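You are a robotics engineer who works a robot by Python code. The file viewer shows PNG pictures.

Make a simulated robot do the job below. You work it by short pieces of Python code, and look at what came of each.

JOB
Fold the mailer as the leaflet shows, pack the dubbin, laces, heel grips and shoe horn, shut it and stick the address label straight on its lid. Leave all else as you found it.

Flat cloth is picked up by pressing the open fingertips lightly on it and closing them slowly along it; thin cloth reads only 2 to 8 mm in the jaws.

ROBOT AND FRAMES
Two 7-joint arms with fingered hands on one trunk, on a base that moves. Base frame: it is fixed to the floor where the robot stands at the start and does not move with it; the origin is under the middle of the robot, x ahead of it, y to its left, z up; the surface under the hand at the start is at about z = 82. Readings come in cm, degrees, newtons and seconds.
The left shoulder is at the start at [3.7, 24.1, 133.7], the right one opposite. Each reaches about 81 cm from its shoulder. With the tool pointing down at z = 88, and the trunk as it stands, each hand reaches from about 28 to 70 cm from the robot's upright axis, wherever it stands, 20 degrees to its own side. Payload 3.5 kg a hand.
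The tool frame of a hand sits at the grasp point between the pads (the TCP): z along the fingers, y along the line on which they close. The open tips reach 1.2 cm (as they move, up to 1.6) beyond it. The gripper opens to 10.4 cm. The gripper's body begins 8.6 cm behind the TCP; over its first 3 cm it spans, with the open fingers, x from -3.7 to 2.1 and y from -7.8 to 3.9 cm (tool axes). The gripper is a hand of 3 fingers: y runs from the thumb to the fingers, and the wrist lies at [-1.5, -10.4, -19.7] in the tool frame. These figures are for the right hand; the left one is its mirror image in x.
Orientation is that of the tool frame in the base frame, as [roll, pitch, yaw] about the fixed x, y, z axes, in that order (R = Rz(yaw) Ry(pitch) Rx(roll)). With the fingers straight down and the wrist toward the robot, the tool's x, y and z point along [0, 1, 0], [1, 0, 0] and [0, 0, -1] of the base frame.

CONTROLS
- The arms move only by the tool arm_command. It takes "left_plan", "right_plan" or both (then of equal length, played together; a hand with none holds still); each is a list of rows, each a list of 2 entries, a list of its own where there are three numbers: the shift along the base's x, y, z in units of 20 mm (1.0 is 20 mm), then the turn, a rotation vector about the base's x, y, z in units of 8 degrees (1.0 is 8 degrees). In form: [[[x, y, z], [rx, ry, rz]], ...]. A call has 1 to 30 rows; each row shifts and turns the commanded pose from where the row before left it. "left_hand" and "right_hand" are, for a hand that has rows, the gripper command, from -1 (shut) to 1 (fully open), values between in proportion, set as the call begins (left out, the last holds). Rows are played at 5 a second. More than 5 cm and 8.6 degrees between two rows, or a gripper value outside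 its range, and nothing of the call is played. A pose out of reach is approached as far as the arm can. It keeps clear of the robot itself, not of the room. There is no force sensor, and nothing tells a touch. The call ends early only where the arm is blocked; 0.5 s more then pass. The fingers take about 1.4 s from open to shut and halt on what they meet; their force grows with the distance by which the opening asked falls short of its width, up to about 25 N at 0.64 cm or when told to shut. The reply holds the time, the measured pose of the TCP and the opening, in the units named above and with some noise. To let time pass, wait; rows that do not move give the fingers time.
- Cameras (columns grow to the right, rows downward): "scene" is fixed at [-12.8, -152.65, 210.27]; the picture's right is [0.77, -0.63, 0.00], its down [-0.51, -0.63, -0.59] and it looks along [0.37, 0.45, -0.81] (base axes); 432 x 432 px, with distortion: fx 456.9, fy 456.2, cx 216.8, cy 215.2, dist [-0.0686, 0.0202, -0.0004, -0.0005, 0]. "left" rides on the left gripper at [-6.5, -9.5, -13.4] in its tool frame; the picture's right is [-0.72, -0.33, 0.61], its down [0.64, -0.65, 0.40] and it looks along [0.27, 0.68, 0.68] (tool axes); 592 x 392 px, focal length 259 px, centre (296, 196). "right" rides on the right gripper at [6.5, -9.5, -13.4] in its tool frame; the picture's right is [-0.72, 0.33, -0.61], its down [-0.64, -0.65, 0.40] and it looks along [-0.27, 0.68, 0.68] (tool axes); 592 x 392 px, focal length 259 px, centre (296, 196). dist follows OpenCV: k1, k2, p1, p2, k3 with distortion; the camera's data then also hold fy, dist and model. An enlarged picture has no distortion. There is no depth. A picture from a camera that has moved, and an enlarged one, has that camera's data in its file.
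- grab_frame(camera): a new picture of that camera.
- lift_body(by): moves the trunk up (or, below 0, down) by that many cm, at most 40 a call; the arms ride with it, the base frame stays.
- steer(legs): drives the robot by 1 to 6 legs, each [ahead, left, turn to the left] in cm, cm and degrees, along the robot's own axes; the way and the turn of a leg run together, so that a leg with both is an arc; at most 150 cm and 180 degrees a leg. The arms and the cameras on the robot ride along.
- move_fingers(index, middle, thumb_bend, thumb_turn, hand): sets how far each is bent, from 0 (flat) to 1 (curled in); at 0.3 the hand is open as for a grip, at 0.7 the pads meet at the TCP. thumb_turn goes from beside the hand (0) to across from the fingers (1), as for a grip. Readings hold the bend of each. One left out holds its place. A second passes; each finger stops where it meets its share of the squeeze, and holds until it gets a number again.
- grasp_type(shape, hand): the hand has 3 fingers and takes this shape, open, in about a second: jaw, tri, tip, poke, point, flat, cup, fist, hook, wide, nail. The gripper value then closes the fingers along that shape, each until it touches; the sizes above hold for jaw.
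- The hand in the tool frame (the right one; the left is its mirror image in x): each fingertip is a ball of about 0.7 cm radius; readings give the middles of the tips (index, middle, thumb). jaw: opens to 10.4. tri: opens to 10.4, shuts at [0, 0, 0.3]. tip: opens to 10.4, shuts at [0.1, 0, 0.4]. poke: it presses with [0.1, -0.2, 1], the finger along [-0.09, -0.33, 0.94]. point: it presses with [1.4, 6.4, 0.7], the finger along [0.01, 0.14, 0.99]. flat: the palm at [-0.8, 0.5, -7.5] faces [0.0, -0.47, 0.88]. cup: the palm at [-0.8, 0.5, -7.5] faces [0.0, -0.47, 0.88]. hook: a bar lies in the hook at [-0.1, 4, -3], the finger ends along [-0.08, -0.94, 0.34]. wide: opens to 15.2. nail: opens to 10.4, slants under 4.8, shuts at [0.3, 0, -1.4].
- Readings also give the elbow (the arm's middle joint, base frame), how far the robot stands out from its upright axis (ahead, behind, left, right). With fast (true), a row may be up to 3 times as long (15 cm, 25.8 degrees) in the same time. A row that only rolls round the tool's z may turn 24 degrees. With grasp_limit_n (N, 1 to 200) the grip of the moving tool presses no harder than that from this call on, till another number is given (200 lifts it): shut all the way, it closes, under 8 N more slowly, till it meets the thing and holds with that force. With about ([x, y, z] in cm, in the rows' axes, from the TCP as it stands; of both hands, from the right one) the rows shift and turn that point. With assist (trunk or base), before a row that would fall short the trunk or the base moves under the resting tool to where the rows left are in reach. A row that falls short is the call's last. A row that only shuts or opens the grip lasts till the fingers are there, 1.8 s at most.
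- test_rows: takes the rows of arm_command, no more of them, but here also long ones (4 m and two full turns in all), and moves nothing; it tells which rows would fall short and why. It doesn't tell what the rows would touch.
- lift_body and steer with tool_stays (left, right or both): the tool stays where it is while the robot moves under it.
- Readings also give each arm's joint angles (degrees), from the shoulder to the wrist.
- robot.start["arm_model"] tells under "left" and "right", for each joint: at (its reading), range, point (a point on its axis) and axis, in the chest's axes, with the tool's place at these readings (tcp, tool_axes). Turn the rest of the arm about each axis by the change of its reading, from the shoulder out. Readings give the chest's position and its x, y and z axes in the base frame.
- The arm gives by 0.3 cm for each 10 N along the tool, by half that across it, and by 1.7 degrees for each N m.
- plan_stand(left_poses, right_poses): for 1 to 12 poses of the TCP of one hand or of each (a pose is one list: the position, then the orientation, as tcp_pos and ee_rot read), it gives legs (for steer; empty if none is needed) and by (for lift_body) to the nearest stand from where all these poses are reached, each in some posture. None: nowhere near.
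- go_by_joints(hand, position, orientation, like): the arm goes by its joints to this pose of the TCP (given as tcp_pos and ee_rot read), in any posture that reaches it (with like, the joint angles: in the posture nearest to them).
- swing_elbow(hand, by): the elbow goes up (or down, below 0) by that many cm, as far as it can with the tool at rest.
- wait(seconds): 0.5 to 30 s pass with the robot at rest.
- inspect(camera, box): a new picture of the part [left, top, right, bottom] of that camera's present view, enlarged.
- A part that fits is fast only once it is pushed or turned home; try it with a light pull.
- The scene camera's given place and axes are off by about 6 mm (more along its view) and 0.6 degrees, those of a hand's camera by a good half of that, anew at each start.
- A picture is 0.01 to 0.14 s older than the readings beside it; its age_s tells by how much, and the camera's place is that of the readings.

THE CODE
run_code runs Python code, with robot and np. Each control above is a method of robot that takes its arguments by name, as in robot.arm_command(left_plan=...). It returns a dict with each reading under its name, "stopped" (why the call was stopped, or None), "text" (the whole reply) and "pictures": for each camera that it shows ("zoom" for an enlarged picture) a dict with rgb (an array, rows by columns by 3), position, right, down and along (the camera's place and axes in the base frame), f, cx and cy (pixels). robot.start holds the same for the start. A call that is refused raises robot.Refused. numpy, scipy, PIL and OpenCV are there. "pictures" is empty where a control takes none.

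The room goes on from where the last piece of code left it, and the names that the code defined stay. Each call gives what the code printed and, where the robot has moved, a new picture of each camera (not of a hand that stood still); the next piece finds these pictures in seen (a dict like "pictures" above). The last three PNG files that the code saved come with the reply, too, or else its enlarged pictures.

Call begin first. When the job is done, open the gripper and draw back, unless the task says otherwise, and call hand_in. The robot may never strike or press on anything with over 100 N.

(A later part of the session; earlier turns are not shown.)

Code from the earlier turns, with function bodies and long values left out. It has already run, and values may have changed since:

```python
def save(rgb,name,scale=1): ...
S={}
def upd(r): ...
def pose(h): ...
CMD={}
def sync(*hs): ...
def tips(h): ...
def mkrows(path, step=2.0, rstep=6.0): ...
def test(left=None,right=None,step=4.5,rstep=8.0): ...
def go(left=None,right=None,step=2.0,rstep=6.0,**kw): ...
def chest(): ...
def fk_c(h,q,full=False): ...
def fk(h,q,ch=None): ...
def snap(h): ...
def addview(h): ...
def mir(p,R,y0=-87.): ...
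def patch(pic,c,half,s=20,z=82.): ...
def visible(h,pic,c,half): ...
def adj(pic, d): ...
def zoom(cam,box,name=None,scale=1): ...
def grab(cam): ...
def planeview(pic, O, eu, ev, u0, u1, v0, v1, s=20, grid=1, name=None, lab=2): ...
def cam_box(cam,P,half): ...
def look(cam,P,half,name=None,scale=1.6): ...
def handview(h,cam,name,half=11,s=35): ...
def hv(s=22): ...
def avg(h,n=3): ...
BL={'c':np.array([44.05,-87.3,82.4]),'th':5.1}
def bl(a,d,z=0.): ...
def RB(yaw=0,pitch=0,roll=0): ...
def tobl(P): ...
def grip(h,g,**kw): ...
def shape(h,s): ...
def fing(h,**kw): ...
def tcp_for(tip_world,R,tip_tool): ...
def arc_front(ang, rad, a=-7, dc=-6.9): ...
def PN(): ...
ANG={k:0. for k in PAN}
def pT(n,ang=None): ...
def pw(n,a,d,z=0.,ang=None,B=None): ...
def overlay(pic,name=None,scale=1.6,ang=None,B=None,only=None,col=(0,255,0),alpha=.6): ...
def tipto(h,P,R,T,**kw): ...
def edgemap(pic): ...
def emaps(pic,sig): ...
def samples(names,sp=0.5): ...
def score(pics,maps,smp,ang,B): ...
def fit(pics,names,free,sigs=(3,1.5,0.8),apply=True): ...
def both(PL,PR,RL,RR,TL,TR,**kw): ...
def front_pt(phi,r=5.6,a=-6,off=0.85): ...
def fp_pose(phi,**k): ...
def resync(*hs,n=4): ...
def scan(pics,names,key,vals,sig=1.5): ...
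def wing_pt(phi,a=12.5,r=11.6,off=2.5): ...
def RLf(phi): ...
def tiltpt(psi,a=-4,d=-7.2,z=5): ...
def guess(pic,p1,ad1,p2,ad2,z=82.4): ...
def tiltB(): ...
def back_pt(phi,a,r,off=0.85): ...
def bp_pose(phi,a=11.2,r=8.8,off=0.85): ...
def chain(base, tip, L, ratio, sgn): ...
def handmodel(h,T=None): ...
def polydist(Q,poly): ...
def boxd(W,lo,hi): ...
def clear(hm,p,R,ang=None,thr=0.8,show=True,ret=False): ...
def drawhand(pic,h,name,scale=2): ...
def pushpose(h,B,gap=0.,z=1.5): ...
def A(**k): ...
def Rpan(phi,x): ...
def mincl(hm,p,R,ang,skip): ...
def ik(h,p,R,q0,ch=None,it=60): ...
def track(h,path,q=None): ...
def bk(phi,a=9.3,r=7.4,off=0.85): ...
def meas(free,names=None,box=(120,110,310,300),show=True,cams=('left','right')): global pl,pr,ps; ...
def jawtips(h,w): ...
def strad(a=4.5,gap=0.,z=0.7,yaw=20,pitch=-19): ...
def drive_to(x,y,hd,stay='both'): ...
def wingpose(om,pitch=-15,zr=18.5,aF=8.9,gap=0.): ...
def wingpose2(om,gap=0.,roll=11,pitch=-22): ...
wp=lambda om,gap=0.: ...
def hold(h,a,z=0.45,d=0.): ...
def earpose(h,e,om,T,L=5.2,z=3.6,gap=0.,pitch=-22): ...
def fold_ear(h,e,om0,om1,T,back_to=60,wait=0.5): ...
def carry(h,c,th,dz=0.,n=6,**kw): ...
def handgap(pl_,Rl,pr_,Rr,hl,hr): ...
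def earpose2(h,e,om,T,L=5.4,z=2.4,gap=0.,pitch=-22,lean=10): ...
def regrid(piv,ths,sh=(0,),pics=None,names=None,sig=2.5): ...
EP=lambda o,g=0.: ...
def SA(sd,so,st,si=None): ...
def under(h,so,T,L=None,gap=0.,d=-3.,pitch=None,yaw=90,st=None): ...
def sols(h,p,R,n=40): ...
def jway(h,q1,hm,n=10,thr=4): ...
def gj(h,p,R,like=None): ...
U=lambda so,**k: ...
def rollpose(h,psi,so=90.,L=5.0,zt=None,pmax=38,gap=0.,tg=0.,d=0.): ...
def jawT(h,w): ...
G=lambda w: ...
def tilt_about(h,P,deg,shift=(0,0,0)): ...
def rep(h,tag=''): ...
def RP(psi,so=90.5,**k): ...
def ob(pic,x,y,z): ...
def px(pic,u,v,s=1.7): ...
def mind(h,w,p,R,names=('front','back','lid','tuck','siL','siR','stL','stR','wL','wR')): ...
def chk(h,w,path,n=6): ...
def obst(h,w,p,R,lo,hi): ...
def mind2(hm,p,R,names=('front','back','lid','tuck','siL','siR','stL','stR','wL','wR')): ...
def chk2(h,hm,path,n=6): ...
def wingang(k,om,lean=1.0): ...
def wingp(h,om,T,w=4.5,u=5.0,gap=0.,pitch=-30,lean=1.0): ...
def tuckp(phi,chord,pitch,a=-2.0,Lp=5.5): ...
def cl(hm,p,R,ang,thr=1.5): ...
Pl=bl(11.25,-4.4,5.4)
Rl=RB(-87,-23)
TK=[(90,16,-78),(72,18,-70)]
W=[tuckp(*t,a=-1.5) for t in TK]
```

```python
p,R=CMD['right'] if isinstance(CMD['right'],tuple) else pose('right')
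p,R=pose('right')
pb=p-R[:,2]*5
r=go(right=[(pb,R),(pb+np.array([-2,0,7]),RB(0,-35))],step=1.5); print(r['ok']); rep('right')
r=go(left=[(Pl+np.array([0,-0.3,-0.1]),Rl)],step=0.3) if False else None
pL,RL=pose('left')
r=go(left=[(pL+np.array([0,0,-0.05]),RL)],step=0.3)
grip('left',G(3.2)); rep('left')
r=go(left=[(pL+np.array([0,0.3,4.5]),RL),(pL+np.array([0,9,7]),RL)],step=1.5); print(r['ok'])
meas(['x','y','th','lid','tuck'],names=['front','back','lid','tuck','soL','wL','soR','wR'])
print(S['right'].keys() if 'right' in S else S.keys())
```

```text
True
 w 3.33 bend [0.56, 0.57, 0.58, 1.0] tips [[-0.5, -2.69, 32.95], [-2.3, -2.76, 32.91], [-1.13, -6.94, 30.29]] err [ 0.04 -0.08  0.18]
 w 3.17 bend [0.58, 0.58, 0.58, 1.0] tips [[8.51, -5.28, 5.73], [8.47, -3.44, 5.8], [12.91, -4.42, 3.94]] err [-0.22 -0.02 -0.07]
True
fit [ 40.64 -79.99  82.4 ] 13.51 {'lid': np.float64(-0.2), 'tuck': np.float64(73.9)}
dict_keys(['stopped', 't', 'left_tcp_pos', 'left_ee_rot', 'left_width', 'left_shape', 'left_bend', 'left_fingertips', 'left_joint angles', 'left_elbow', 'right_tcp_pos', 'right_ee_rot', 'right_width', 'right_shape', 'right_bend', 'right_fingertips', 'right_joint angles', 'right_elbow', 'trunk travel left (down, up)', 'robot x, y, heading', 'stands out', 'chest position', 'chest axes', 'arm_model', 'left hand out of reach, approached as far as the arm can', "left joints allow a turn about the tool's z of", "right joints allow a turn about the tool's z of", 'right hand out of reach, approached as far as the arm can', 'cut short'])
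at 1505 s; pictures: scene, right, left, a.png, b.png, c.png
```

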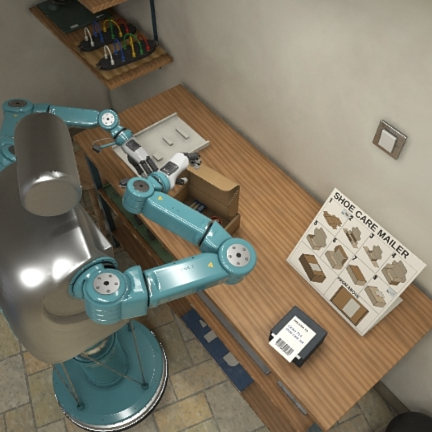

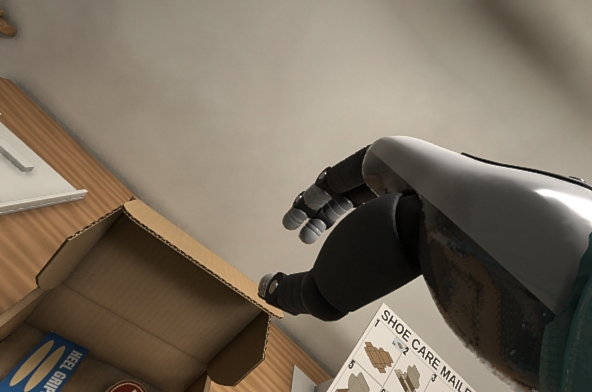

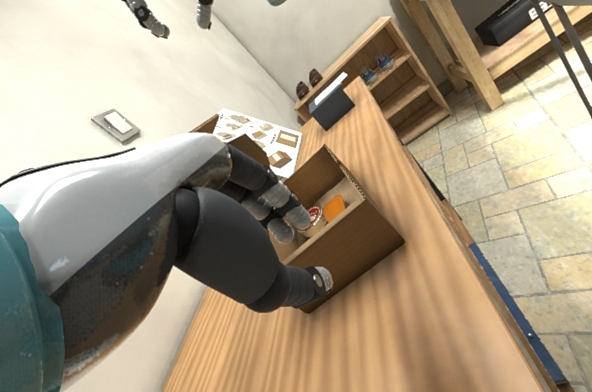

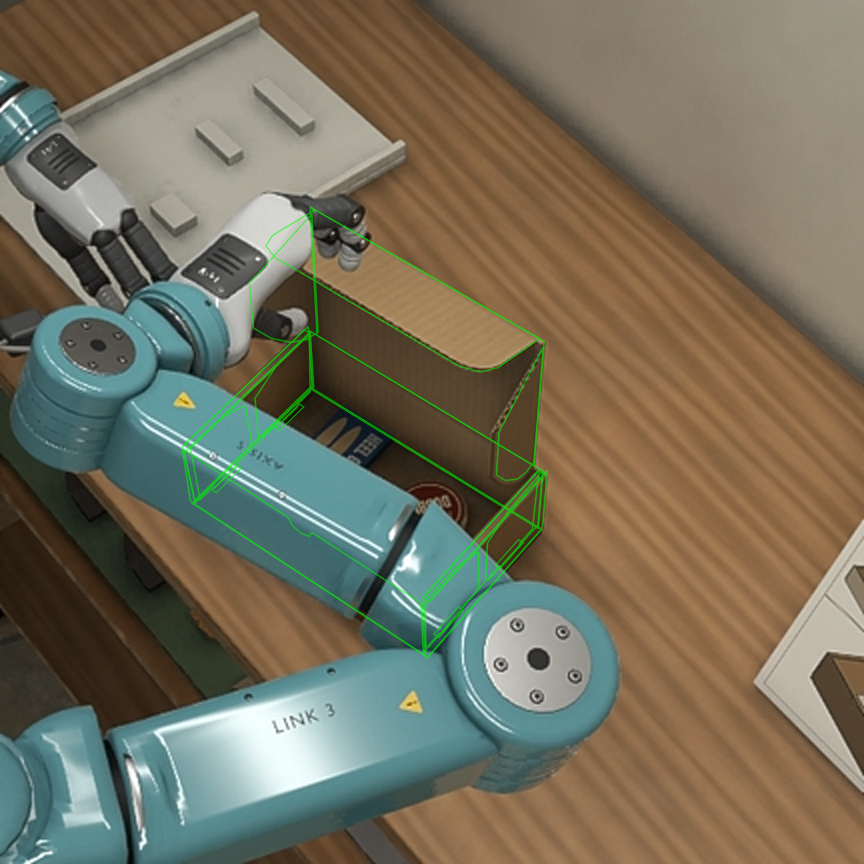

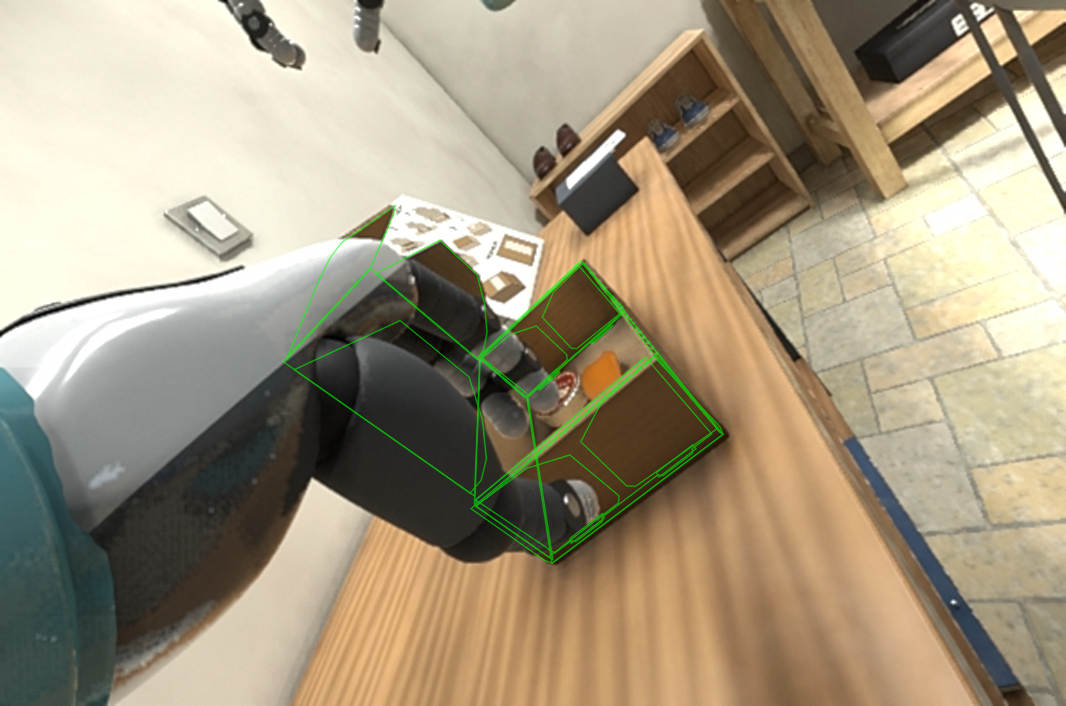

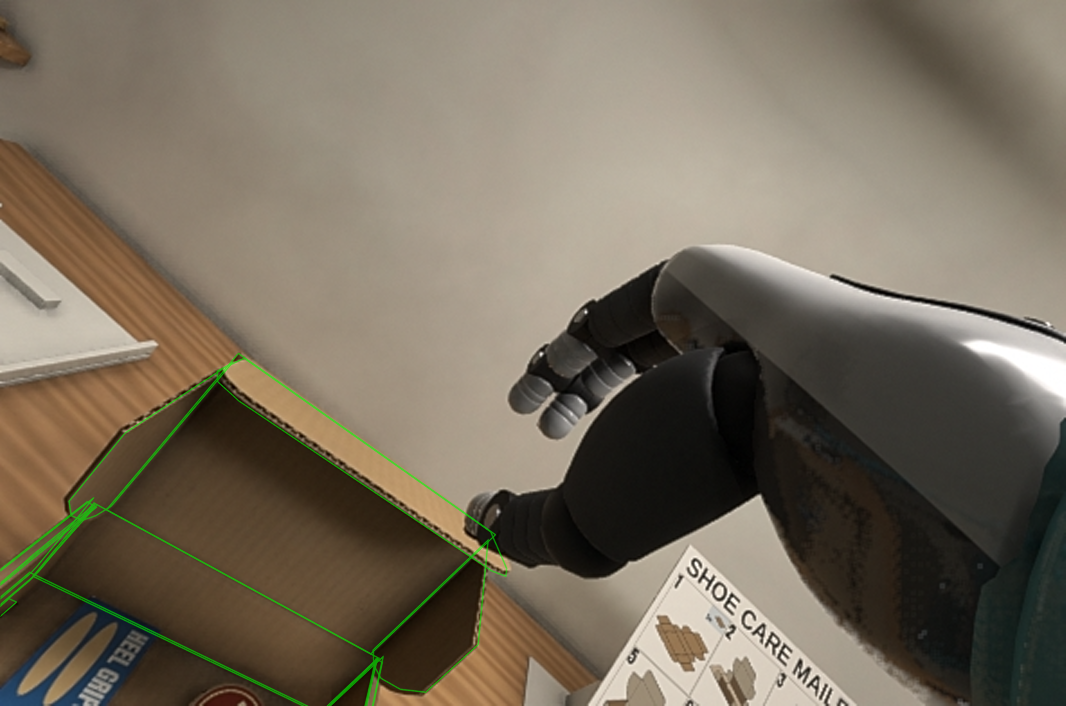

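```python
print(S['chest position'],S['robot x, y, heading'],S['stands out'])
wL_=6.0
TL=np.array(jawT('left',wL_)); print(TL)
def stop_pose(a=3.5,z=4.6,pitch=-14,roll=-12,gap=0.0):
    best=None
    for yaw in np.arange(-105,-75,0.25):
        R=RB(yaw,pitch,roll); ed=bl(0,1,0)-bl(0,0,0)
        di=(R@TL[0])@ed; dt=(R@TL[2])@ed
        if best is None or abs(di-dt)<best[0]: best=(abs(di-dt),yaw,R,di)
    _,yaw,R,di=best
    return bl(a,7.35+0.7+gap-di,z),R,yaw
Ps,Rs,yw=stop_pose(); print(Ps,yw,[np.round(tobl(Ps+Rs@t),2) for t in TL])
hl6=handmodel('left',TL)
print(cl(hl6,Ps,Rs,A(lid=0),2.0))
ed=bl(0,1,0)-bl(0,0,0); ea=bl(1,0,0)-bl(0,0,0)
pathL=[(Ps+ea*16+ed*3+np.array([0,0,6]),Rs),(Ps+ed*3+np.array([0,0,2]),Rs),(Ps,Rs)]
print(test(left=pathL))
wR_=3.8
TR=np.array(jawT('right',wR_)); print(TR)
def closep(lid,phi,s,pitch,a=2.0,off=0.0):
    ang=A(lid=lid,tuck=phi)
    P=pw('tuck',a,28.3+s,-0.15-0.7-off,ang)
    R=RB(0,pitch)
    return (P-R@TR[2],R),ang
print(tobl(pw('tuck',0,28.3+4,0,A())),tobl(pw('tuck',0,28.3+4,-1,A())))
hr4=handmodel('right',TR)
CK=[(0,74,4.5,2),(10,86,4.4,-2),(25,92,4.2,-10),(45,100,4.0,-20),(58,105,3.8,-28),(64,105,3.8,-32),(70,103,3.8,-36)]
W=[closep(*c) for c in CK]
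for (p,R),ang in W:
    print(np.round(p,1),ang['lid'],'tip',np.round(tobl(pw('tuck',0,35.1,0,ang)),2),[np.round(tobl(p+R@t),1) for t in TR[[0,2]]],cl(hr4,p,R,ang,1.5),handgap(Ps,Rs,p,R,hl6,hr4))
print(test(right=[(W[0][0][0]+np.array([0,0,3]),W[0][0][1])]+[w[0] for w in W]))
```

```text
[-4.92, -80.07, 121.4] [-9.4, -80.25, -0.3] [48.9, 24.0, 58.2, 39.6]
[[-0.6   3.7   0.35]
 [ 1.1   3.7   0.37]
 [-0.   -3.8   0.27]]
[ 48.   -74.62  87.  ] -85.25 [array([-0.18,  8.05,  5.28]), array([-0.14,  9.71,  4.92]), array([7.11, 8.05, 3.42])]
{'back': 0.1, 'lid': 0.1, 'wL': 0.6}
every row is in reach
left fingertips at the last pose, as now bent (base frame): [[48.0, -77.3, 87.4], [49.7, -76.8, 87.0], [47.2, -72.7, 86.2]]
[[ 0.6   2.6   0.35]
 [-1.1   2.6   0.37]
 [ 0.   -2.7   0.27]]
[ 0.    3.47 22.22] [-0.    3.76 23.17]
[ 45.9 -76.7 105.7] 0 tip [-0.    0.72 22.99] [array([ 2.6,  8.5, 22.9]), array([ 2. ,  3.2, 23.2])] {'lid': 1.3, 'tuck': 0.0} (np.float64(6.74), 'palm', 'itip')
[ 43.2 -77.3 104.1] 10 tip [ 0.   -1.92 20.21] [array([ 2.6,  5.7, 21.4]), array([ 2. ,  0.4, 21.3])] {'lid': 0.2, 'tuck': 0.0} (np.float64(6.24), 'palm', 'itip')
[ 40.  -78.1 101.8] 25 tip [ 0.   -4.69 16.77] [array([ 2.6,  2.5, 19.5]), array([ 2. , -2.7, 18.7])] {'lid': 0.1, 'tuck': 0.0} (np.float64(6.97), 'palm', 'itip')
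[ 37.1 -78.8  97.9] 45 tip [ 0.   -6.52 11.54] [array([ 2.6, -0.6, 16.1]), array([ 2. , -5.6, 14.3])] {'lid': -0.1, 'tuck': 0.0} (np.float64(8.22), 'palm', 'm2')
[ 36.  -79.   95.2] 58 tip [ 0.   -6.59  8.16] [array([ 2.6, -1.8, 13.7]), array([ 2. , -6.5, 11.3])] {'lid': -0.1, 'tuck': 0.0} (np.float64(8.96), 'i0', 'm2')
[ 35.6 -79.1  93.9] 64 tip [-0.   -6.61  6.71] [array([ 2.6, -2.3, 12.6]), array([ 2. , -6.9,  9.8])] {'lid': -0.2, 'tuck': 0.0} (np.float64(9.41), 'i0', 'm2')
[ 35.2 -79.3  92.6] 70 tip [ 0.   -6.73  5.3 ] [array([ 2.6, -2.8, 11.4]), array([ 2. , -7.2,  8.4])] {'front': 0.4, 'lid': -0.3, 'tuck': 0.0} (np.float64(9.89), 'i0', 'm2')
every row is in reach
right fingertips at the last pose, as now bent (base frame): [[37.3, -78.1, 93.9], [37.7, -79.7, 93.9], [33.4, -79.6, 91.0]]
at 1505 s; pictures: scene
```

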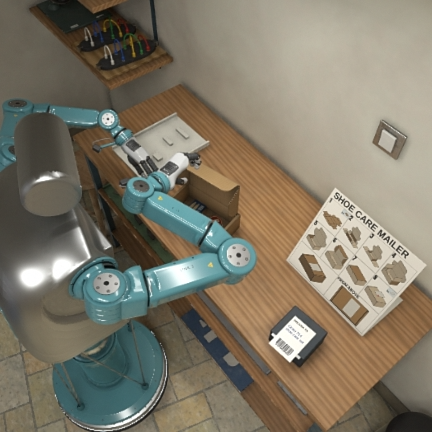

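```python
Ps,Rs,yw=stop_pose(roll=-18,z=4.6); print(Ps,yw,[np.round(tobl(Ps+Rs@t),2) for t in TL], cl(hl6,Ps,Rs,A(lid=0),2.0))
d=clear(hl6,Ps,Rs,A(lid=0),thr=2,show=False,ret=True); print(np.round(np.sort(d['lid'])[:6],2),np.round(np.sort(d['back'])[:6],2))
pL,RL=pose('left')
pathL=[(pL+ea*5+ed*2,RL),(Ps+ea*19+ed*3+np.array([0,0,6]),Rs),(Ps+ed*3+np.array([0,0,2]),Rs),(Ps+ed*1.0,Rs)]
print(test(left=pathL)); chk('left',wL_,pathL)
r=go(left=pathL,left_hand=G(wL_)); print(r['ok']); rep('left')
meas(['x','y','th'],names=['front','back','lid','tuck','soL','wL','soR','wR'])
```

```text
[ 48.02 -74.62  87.  ] -85.25 [array([-0.17,  8.05,  5.35]), array([-0.17,  9.67,  4.82]), array([7.11, 8.04, 3.43])] {'back': 0.1, 'lid': 0.6, 'wL': 1.7}
[0.57 0.59 0.6  0.63 0.7  0.73] [0.14 0.15 0.24 0.27 0.35 0.41]
left hand would fall short: row 10 (row 10: the arm is stretched; short by 1.1 cm and 0.0 degrees; another posture of the arm reaches the last pose; with assist the robot looks for a place from which the rows are in reach)
left fingertips at the last pose, as now bent (base frame): [[49.0, -77.0, 87.5], [50.6, -76.6, 86.9], [48.2, -72.5, 86.2]]
!! ['left hand out of reach, approached as far as the arm can: row 20 (row 20: the arm is stretched; short by 0.9 cm and 0.0 degrees)']
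False
 w 5.8 bend [0.47, 0.47, 0.48, 1.0] tips [[0.43, 10.77, 7.67], [0.53, 12.44, 7.1], [7.79, 10.77, 5.77]] err [-0.02  0.02  0.02]
fit [ 40.72 -79.78  82.4 ] 11.35 {}
at 1511 s; pictures: scene, left, a.png, b.png, c.png
```

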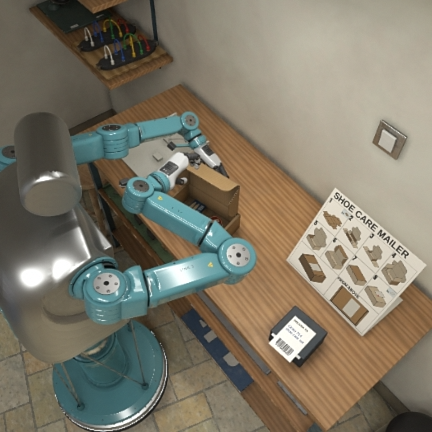

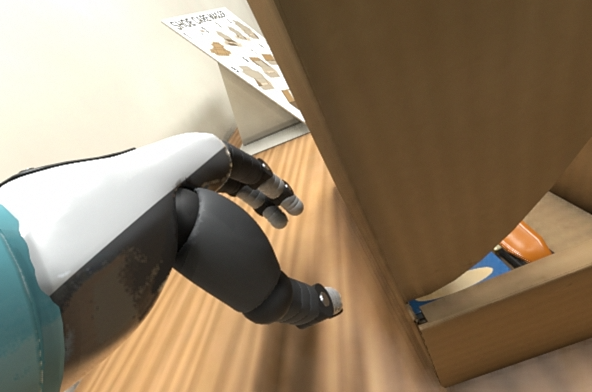

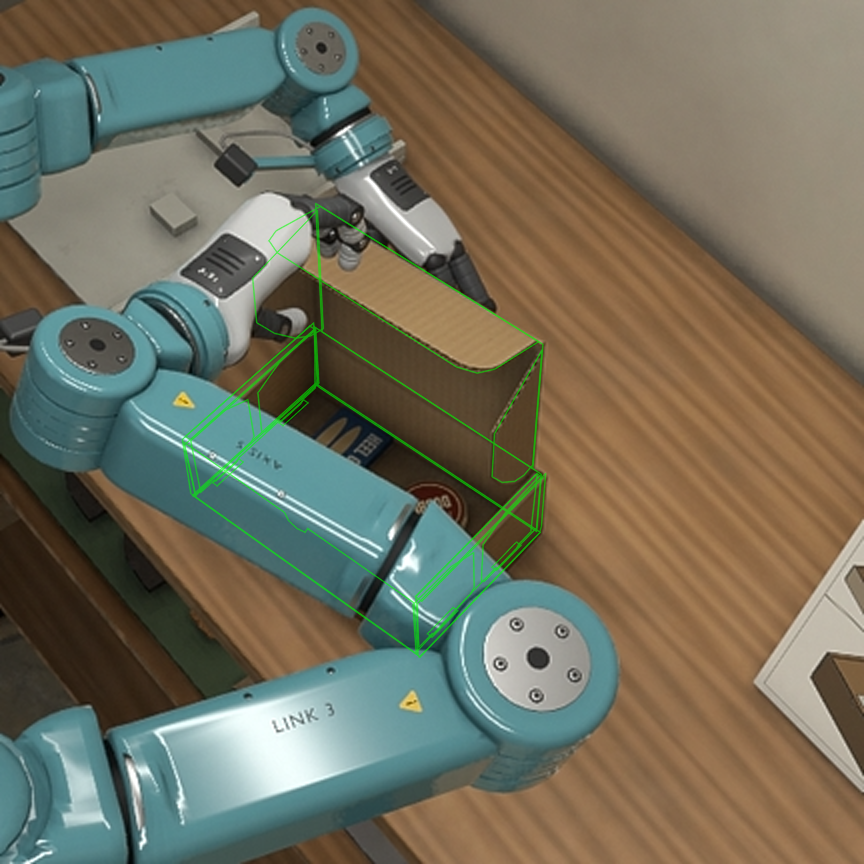

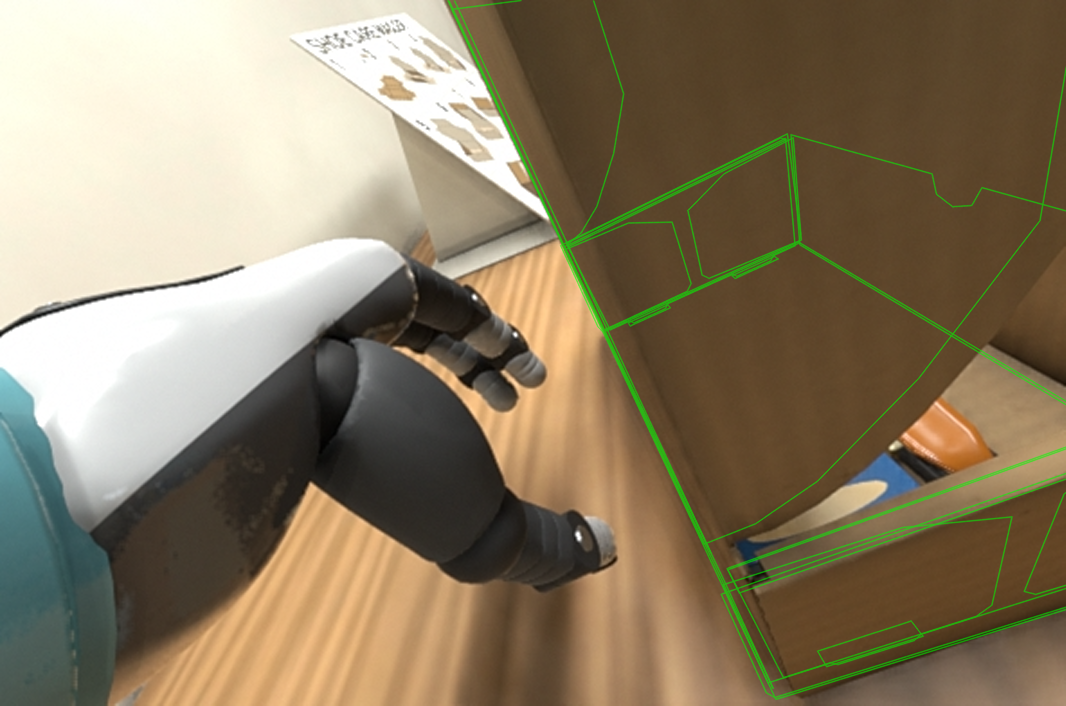

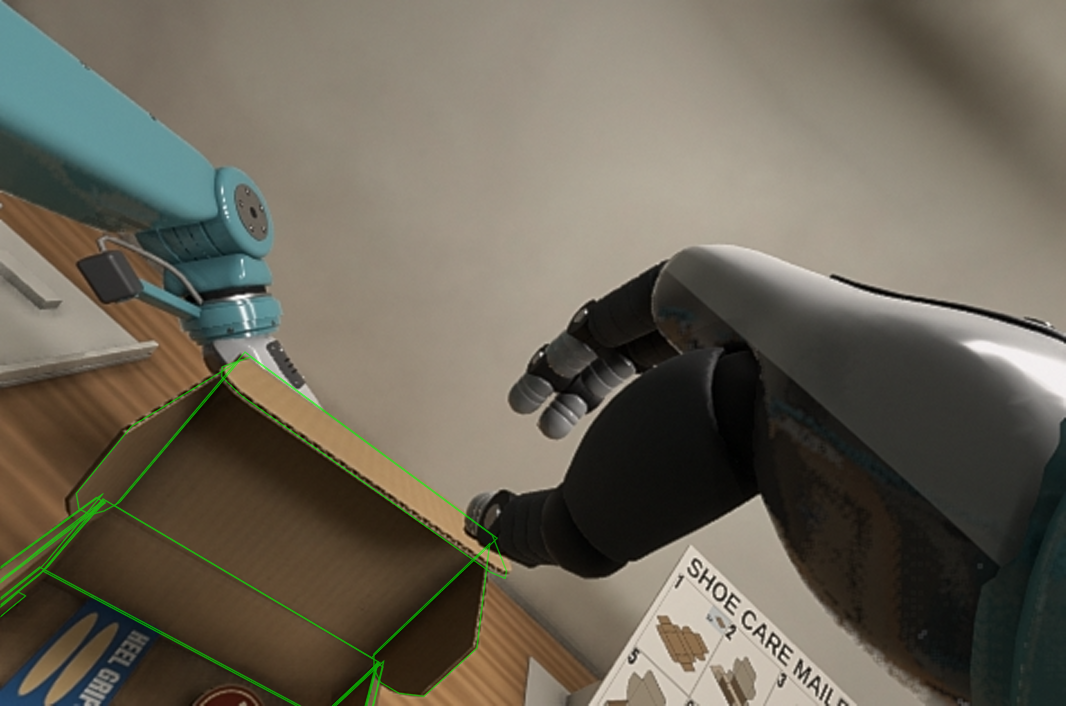

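```python
BL['c']=np.array([40.64,-79.99,82.4]); BL['th']=13.5
r=robot.steer(legs=[[4,0,0]],tool_stays='both'); upd(r); print(r['stopped'],S['robot x, y, heading'])
resync('left','right')
pathL=[(Ps+ed*1.5,Rs),(Ps+ed*0.5,Rs)]
print(test(left=pathL))
r=go(left=pathL,step=1.0); print(r['ok']); rep('left')
wR_=4.3
TR=np.array(jawT('right',wR_)); hr4=handmodel('right',TR)
CK=[(0,74,4.5,0),(10,86,4.4,-6),(25,92,4.2,-14),(45,100,4.0,-25),(56,105,3.8,-32),(64,106,3.8,-35),(70,103,3.8,-39)]
W=[closep(*c) for c in CK]
for (p,R),ang in W:
    print(np.round(p,1),ang['lid'],'tip',np.round(tobl(pw('tuck',0,35.1,0,ang)),2),[np.round(tobl(p+R@t),1) for t in TR[[0,2]]],cl(hr4,p,R,ang,1.5),handgap(Ps,Rs,p,R,hl6,hr4)[0])
print(test(right=[(W[0][0][0]+np.array([0,0,3]),W[0][0][1])]+[w[0] for w in W]))
pl=grab('left'); pr=grab('right'); overlay(pl,'l.png'); overlay(pr,'r.png')
```

```text
None [-6.38, -79.99, -0.6]
every row is in reach
left fingertips at the last pose, as now bent (base frame): [[48.9, -78.2, 87.7], [50.5, -77.8, 87.2], [47.2, -71.1, 85.8]]
True
 w 5.8 bend [0.47, 0.47, 0.48, 1.0] tips [[-0.27, 8.68, 5.13], [-0.17, 10.34, 4.56], [7.09, 8.66, 3.23]] err [-0.04  0.15 -0.19]
[ 46.1 -76.6 105.8] 0 tip [ 0.    0.72 22.99] [array([ 2.6,  9. , 23.1]), array([ 2. ,  3.2, 23.2])] {'tuck': 0.0} 7.2
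[ 43.4 -77.3 104.3] 10 tip [ 0.   -1.92 20.21] [array([ 2.6,  6.2, 21.8]), array([ 2. ,  0.4, 21.3])] {'lid': 0.8, 'tuck': 0.0} 7.03
[ 40.2 -78.  102.1] 25 tip [ 0.   -4.69 16.77] [array([ 2.6,  2.9, 20. ]), array([ 2. , -2.7, 18.7])] {'lid': 0.7, 'tuck': 0.0} 7.84
[ 37.2 -78.8  98.2] 45 tip [-0.   -6.52 11.54] [array([ 2.6, -0.3, 16.7]), array([ 2. , -5.6, 14.3])] {'lid': 0.6, 'tuck': 0.0} 9.26
[ 36.3 -79.   95.9] 56 tip [-0.   -6.55  8.63] [array([ 2.6, -1.4, 14.8]), array([ 2. , -6.3, 11.7])] {'lid': 0.6, 'tuck': 0.0} 9.79
[ 35.8 -79.1  94.1] 64 tip [ 0.   -6.5   6.69] [array([ 2.6, -2. , 13.1]), array([ 2. , -6.8,  9.8])] {'lid': 0.4, 'tuck': 0.0} 9.99
[ 35.3 -79.2  92.9] 70 tip [ 0.   -6.73  5.3 ] [array([ 2.6, -2.6, 12. ]), array([ 2. , -7.2,  8.4])] {'front': 0.4, 'lid': 0.3, 'tuck': 0.0} 10.39
every row is in reach
right fingertips at the last pose, as now bent (base frame): [[37.2, -78.2, 94.2], [37.6, -79.8, 94.2], [33.5, -79.7, 91.1]]
at 1517 s; pictures: scene, left, l.png, r.png
```

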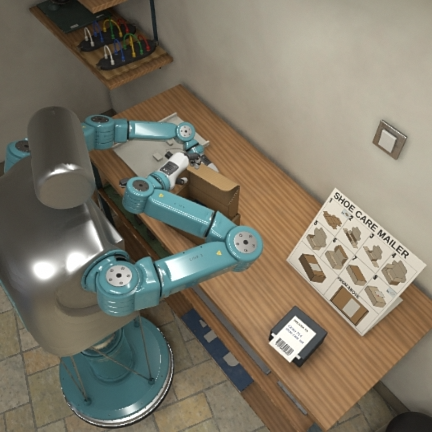

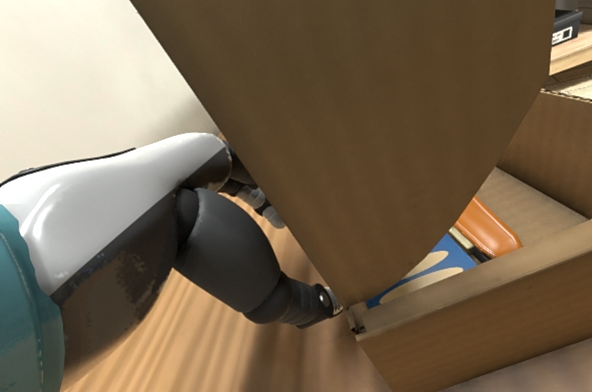

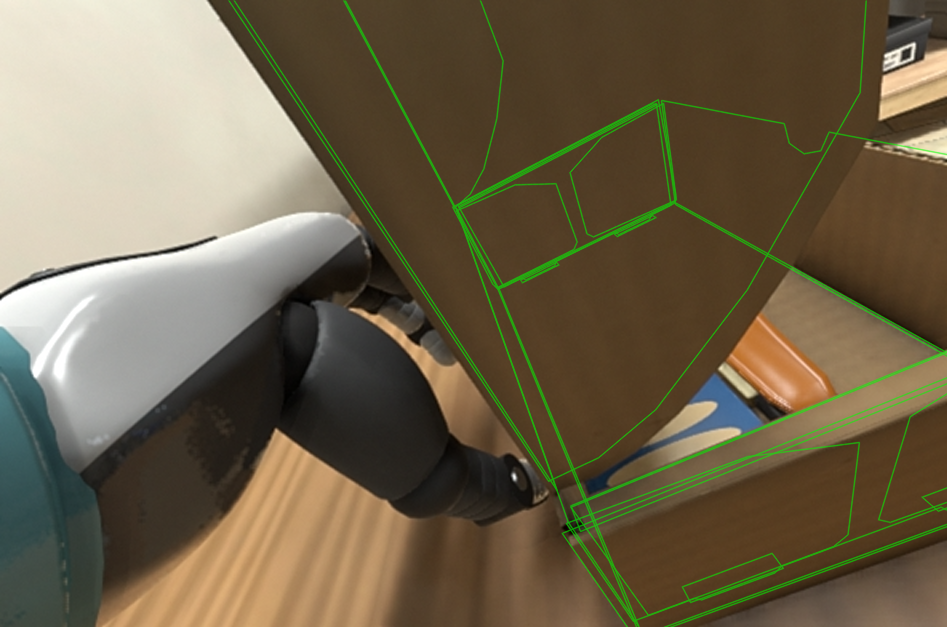

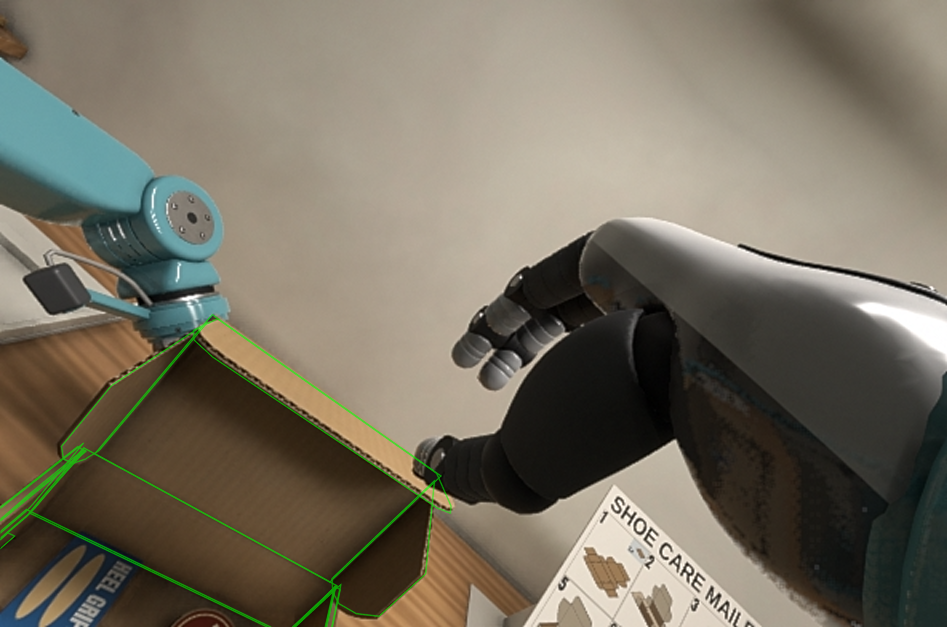

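```python
r=go(left=[(Ps-ed*0.3,Rs)],step=0.4); rep('left')
p0,R0=W[0][0]
r=go(right=[(p0+np.array([0,0,5])-ed*2,R0),(p0+np.array([0,0,0.7]),R0)],right_hand=G(wR_+0.15),step=1.5); print(r['ok']); rep('right')
meas(['x','y','th'],names=['front','back','lid','tuck','soL','wL','soR','wR'],cams=('right',))
```

```text
w 6.06 bend [0.47, 0.47, 0.47, 1.0] tips [[-0.27, 7.66, 5.26], [-0.17, 9.33, 4.7], [7.1, 7.67, 3.38]] err [-0.04 -0.06 -0.05]
True
 w 4.18 bend [0.53, 0.53, 0.54, 1.0] tips [[2.53, 8.9, 23.99], [0.93, 8.94, 23.93], [2.0, 2.97, 24.13]] err [-0.01 -0.11  0.26]
fit [ 40.45 -80.    82.4 ] 14.25 {}
at 1524 s; pictures: scene, right, left, a.png, b.png, c.png
```

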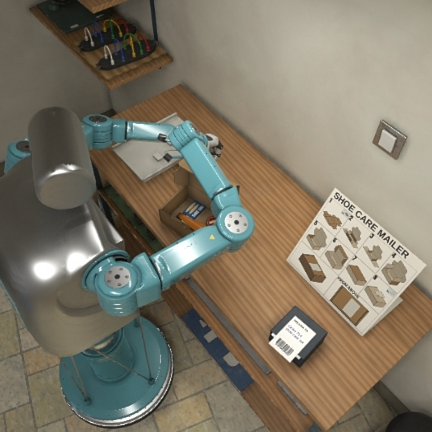

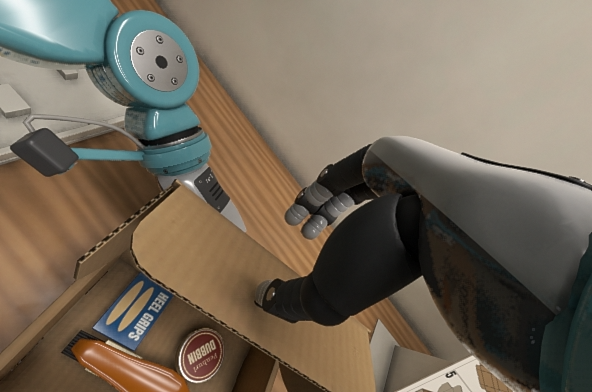

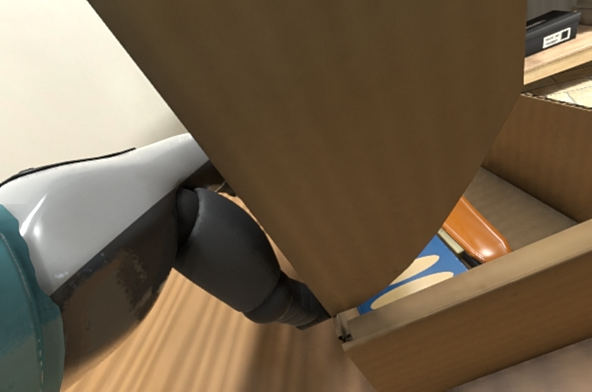

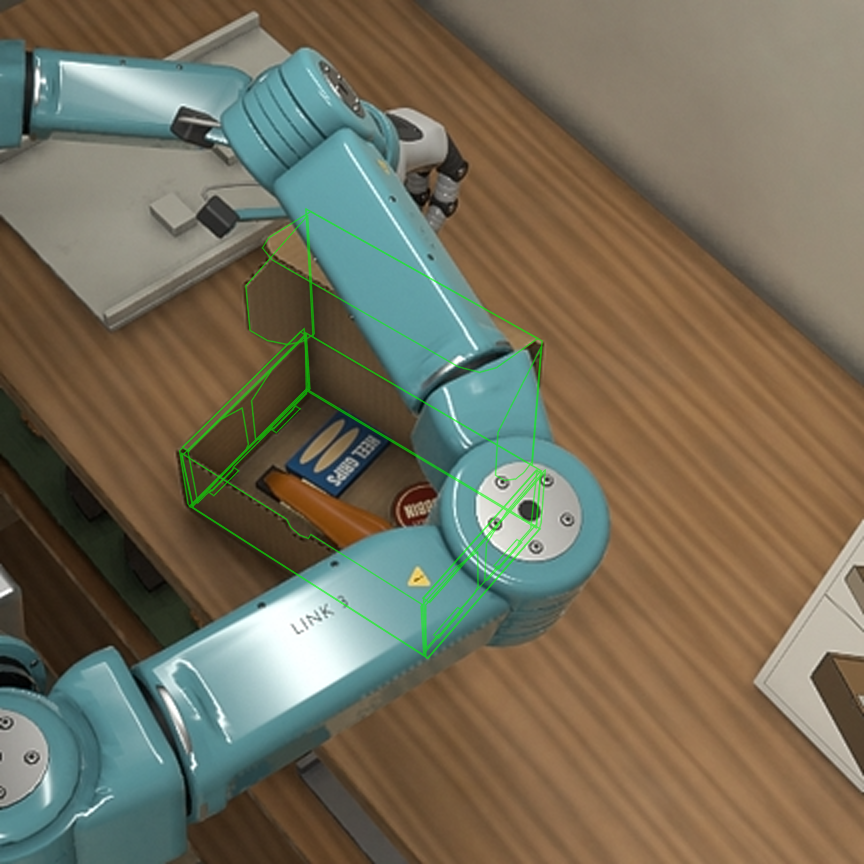

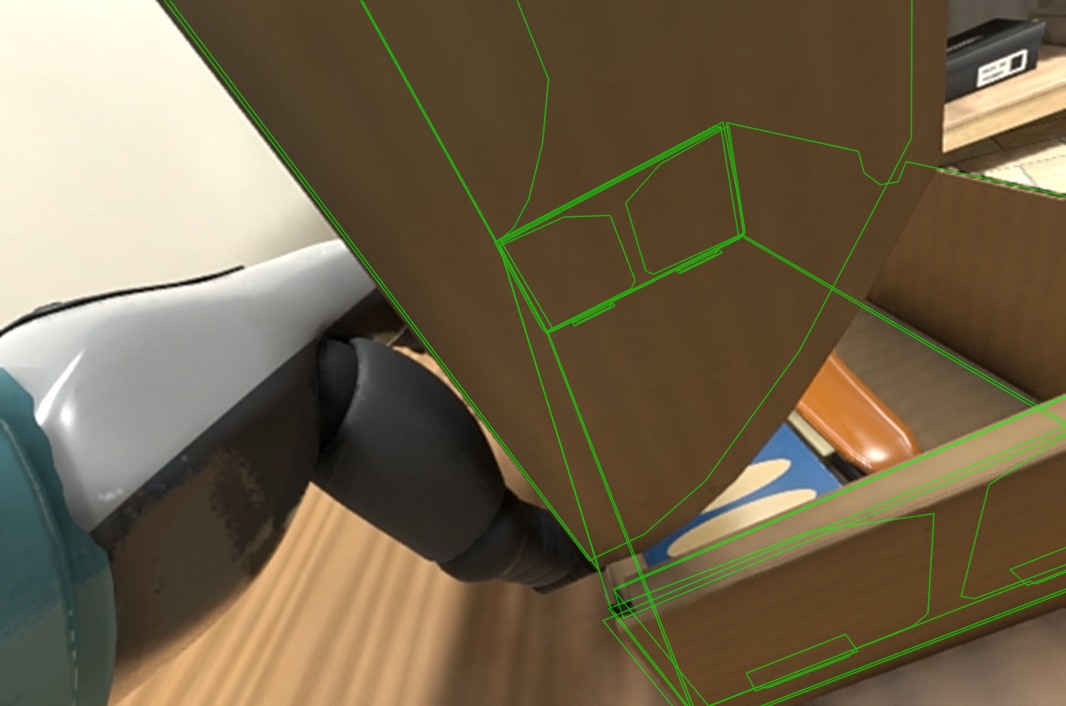

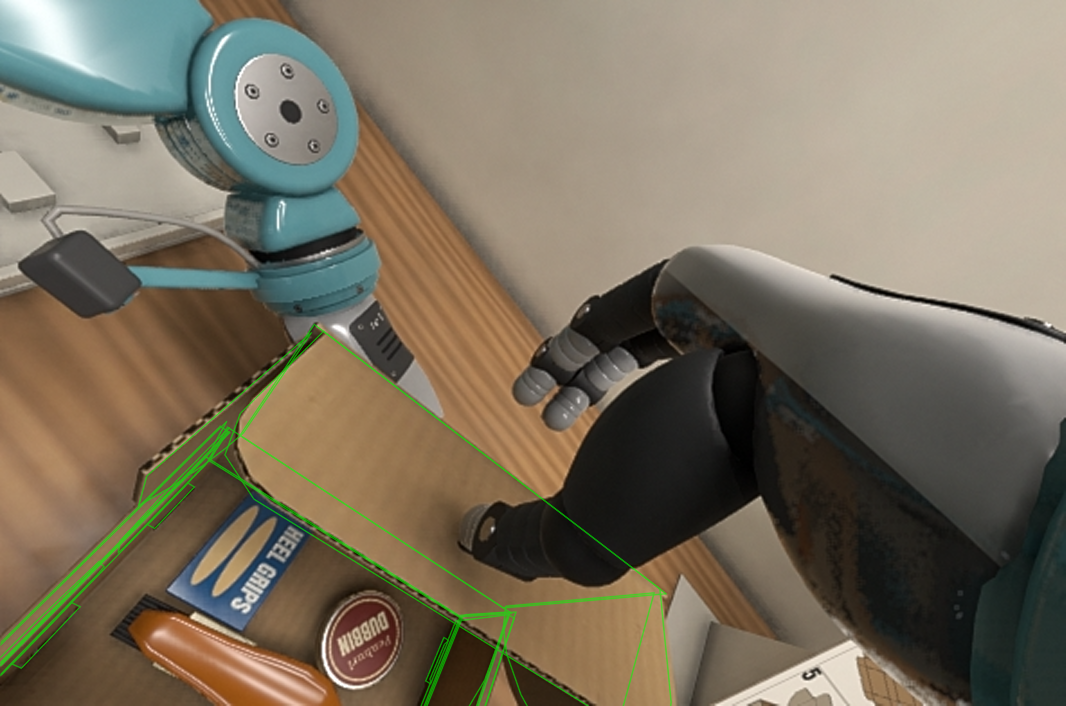

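```python
def cpath(keys,n=3,**k):
    out=[]
    for c0,c1 in zip(keys[:-1],keys[1:]):
        for t in np.linspace(0,1,n+1)[1:]:
            out.append(closep(*(np.array(c0)*(1-t)+np.array(c1)*t),**k)[0])
    return out
CK=[(0,74,4.5,0),(8,86,4.4,-5),(30,94,4.2,-17)]
r=go(right=[closep(*CK[0])[0]]+cpath(CK),step=0.7,rstep=3); print(r['ok']); rep('right'); rep('left')
ANG.update(lid=30,tuck=92)
meas(['x','y','th','lid','tuck'],names=['front','back','lid','tuck','soL','wL','soR','wR'],cams=('right',))
```

```text
True
 w 4.43 bend [0.53, 0.53, 0.53, 1.0] tips [[2.51, 1.94, 19.41], [0.82, 1.94, 19.45], [1.91, -3.76, 17.74]] err [-0.09 -0.08  0.17]
 w 5.96 bend [0.47, 0.47, 0.47, 1.0] tips [[-0.41, 7.84, 5.28], [-0.33, 9.51, 4.71], [6.96, 7.92, 3.38]] err [-0.04 -0.07 -0.04]
fit [ 40.4  -79.78  82.4 ] 13.82 {'lid': np.float64(28.3), 'tuck': np.float64(93.3)}
at 1530 s; pictures: scene, right, a.png, b.png, c.png
```

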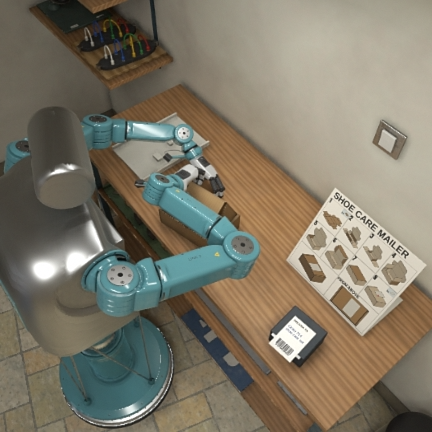

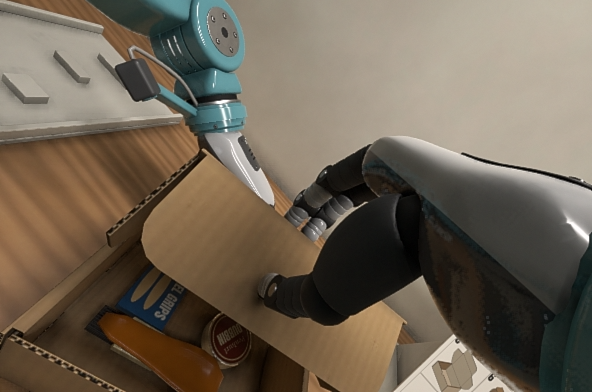

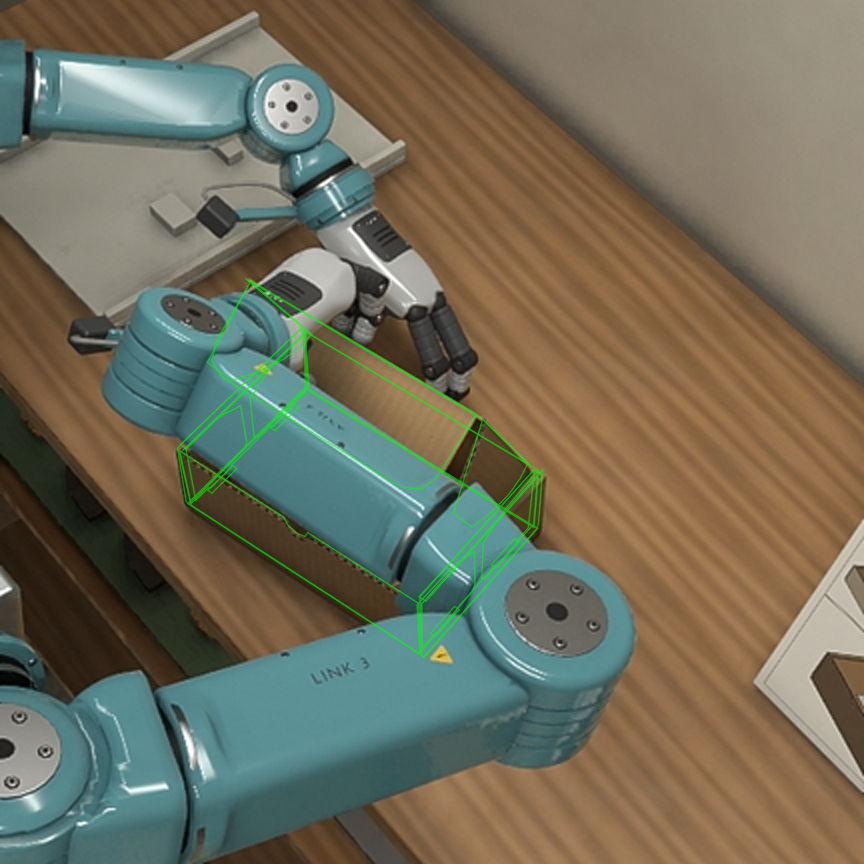

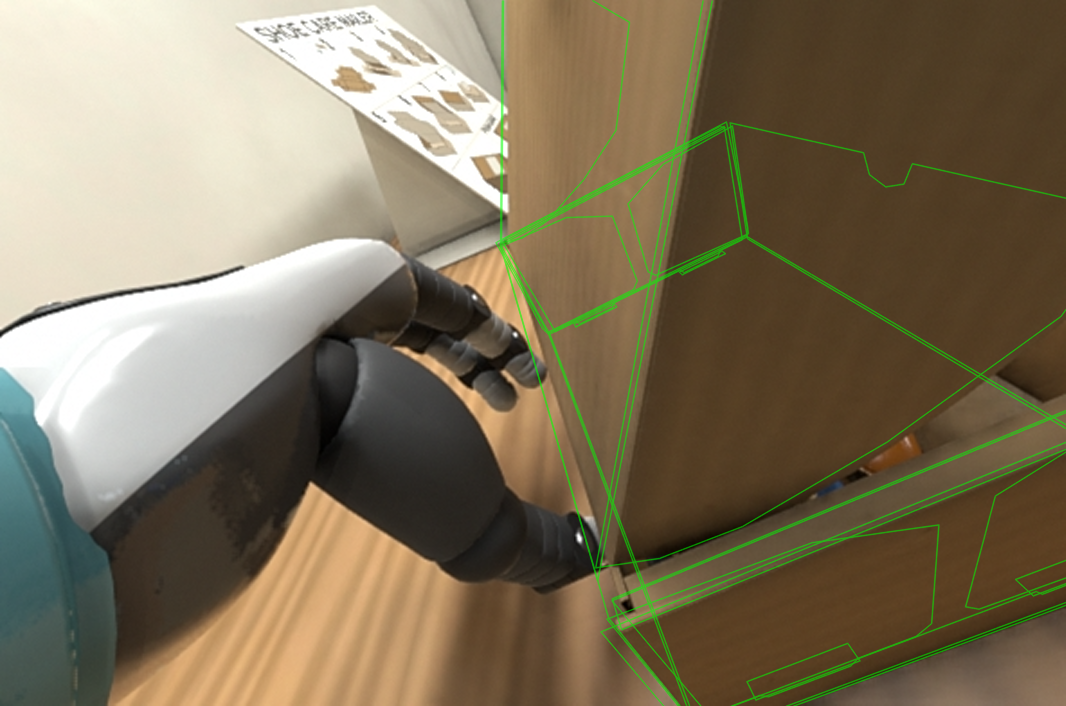

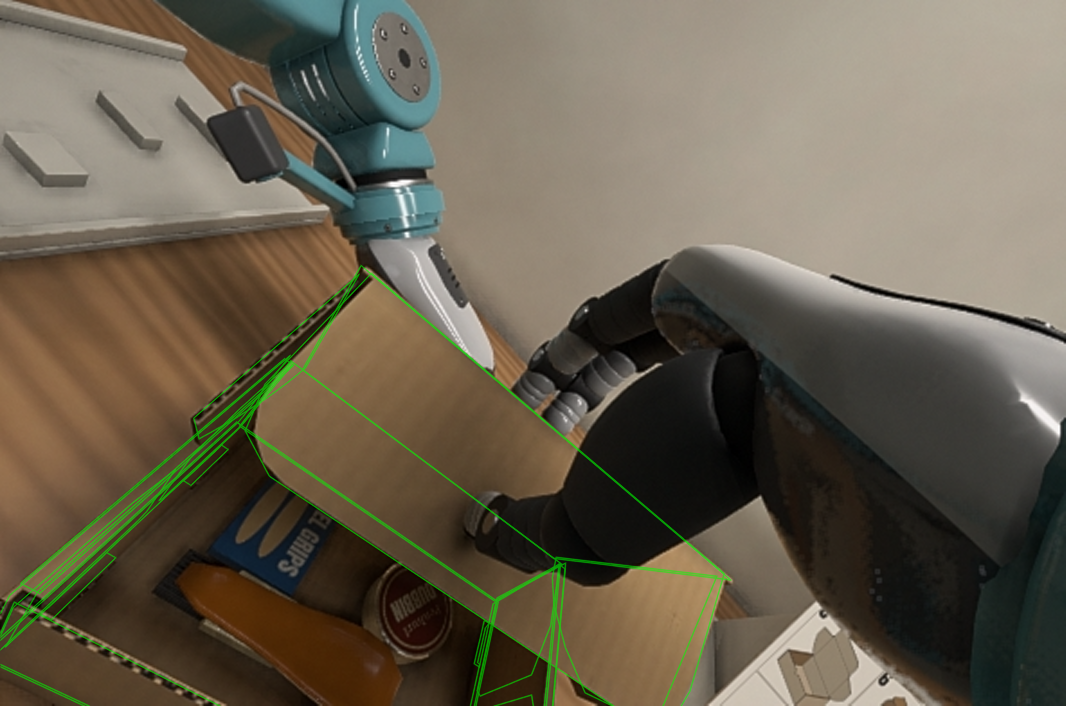

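```python
BL['c']=np.array([40.48,-79.9,82.4]); BL['th']=13.9
CK=[(30,95,4.5,-17),(43,99,4.4,-24)]
r=go(right=cpath(CK),step=0.5,rstep=3); print(r['ok']); rep('right'); rep('left')
ANG.update(lid=42,tuck=98,wL=87,wR=87)
meas(['lid','tuck'],names=['front','back','lid','tuck','soL','wL','soR','wR'],cams=('right',),show=False)
look('scene',bl(-8,2,9),11,'s.png',1.8)
pl=grab('left'); save(pl['rgb'],'l.png') if False else None
overlay(pr,'r.png')
```

```text
True
 w 3.98 bend [0.57, 0.56, 0.53, 1.0] tips [[2.54, -0.92, 16.89], [0.93, -0.82, 16.73], [1.88, -5.71, 14.75]] err [-0.04 -0.25  0.16]
 w 5.96 bend [0.47, 0.47, 0.47, 1.0] tips [[-0.45, 7.77, 5.29], [-0.37, 9.43, 4.72], [6.91, 7.81, 3.39]] err [-0.04 -0.09 -0.03]
fit [ 40.48 -79.9   82.4 ] 13.9 {'lid': np.float64(42.5), 'tuck': np.float64(97.8)}
at 1535 s; pictures: scene, right, s.png, r.png
```

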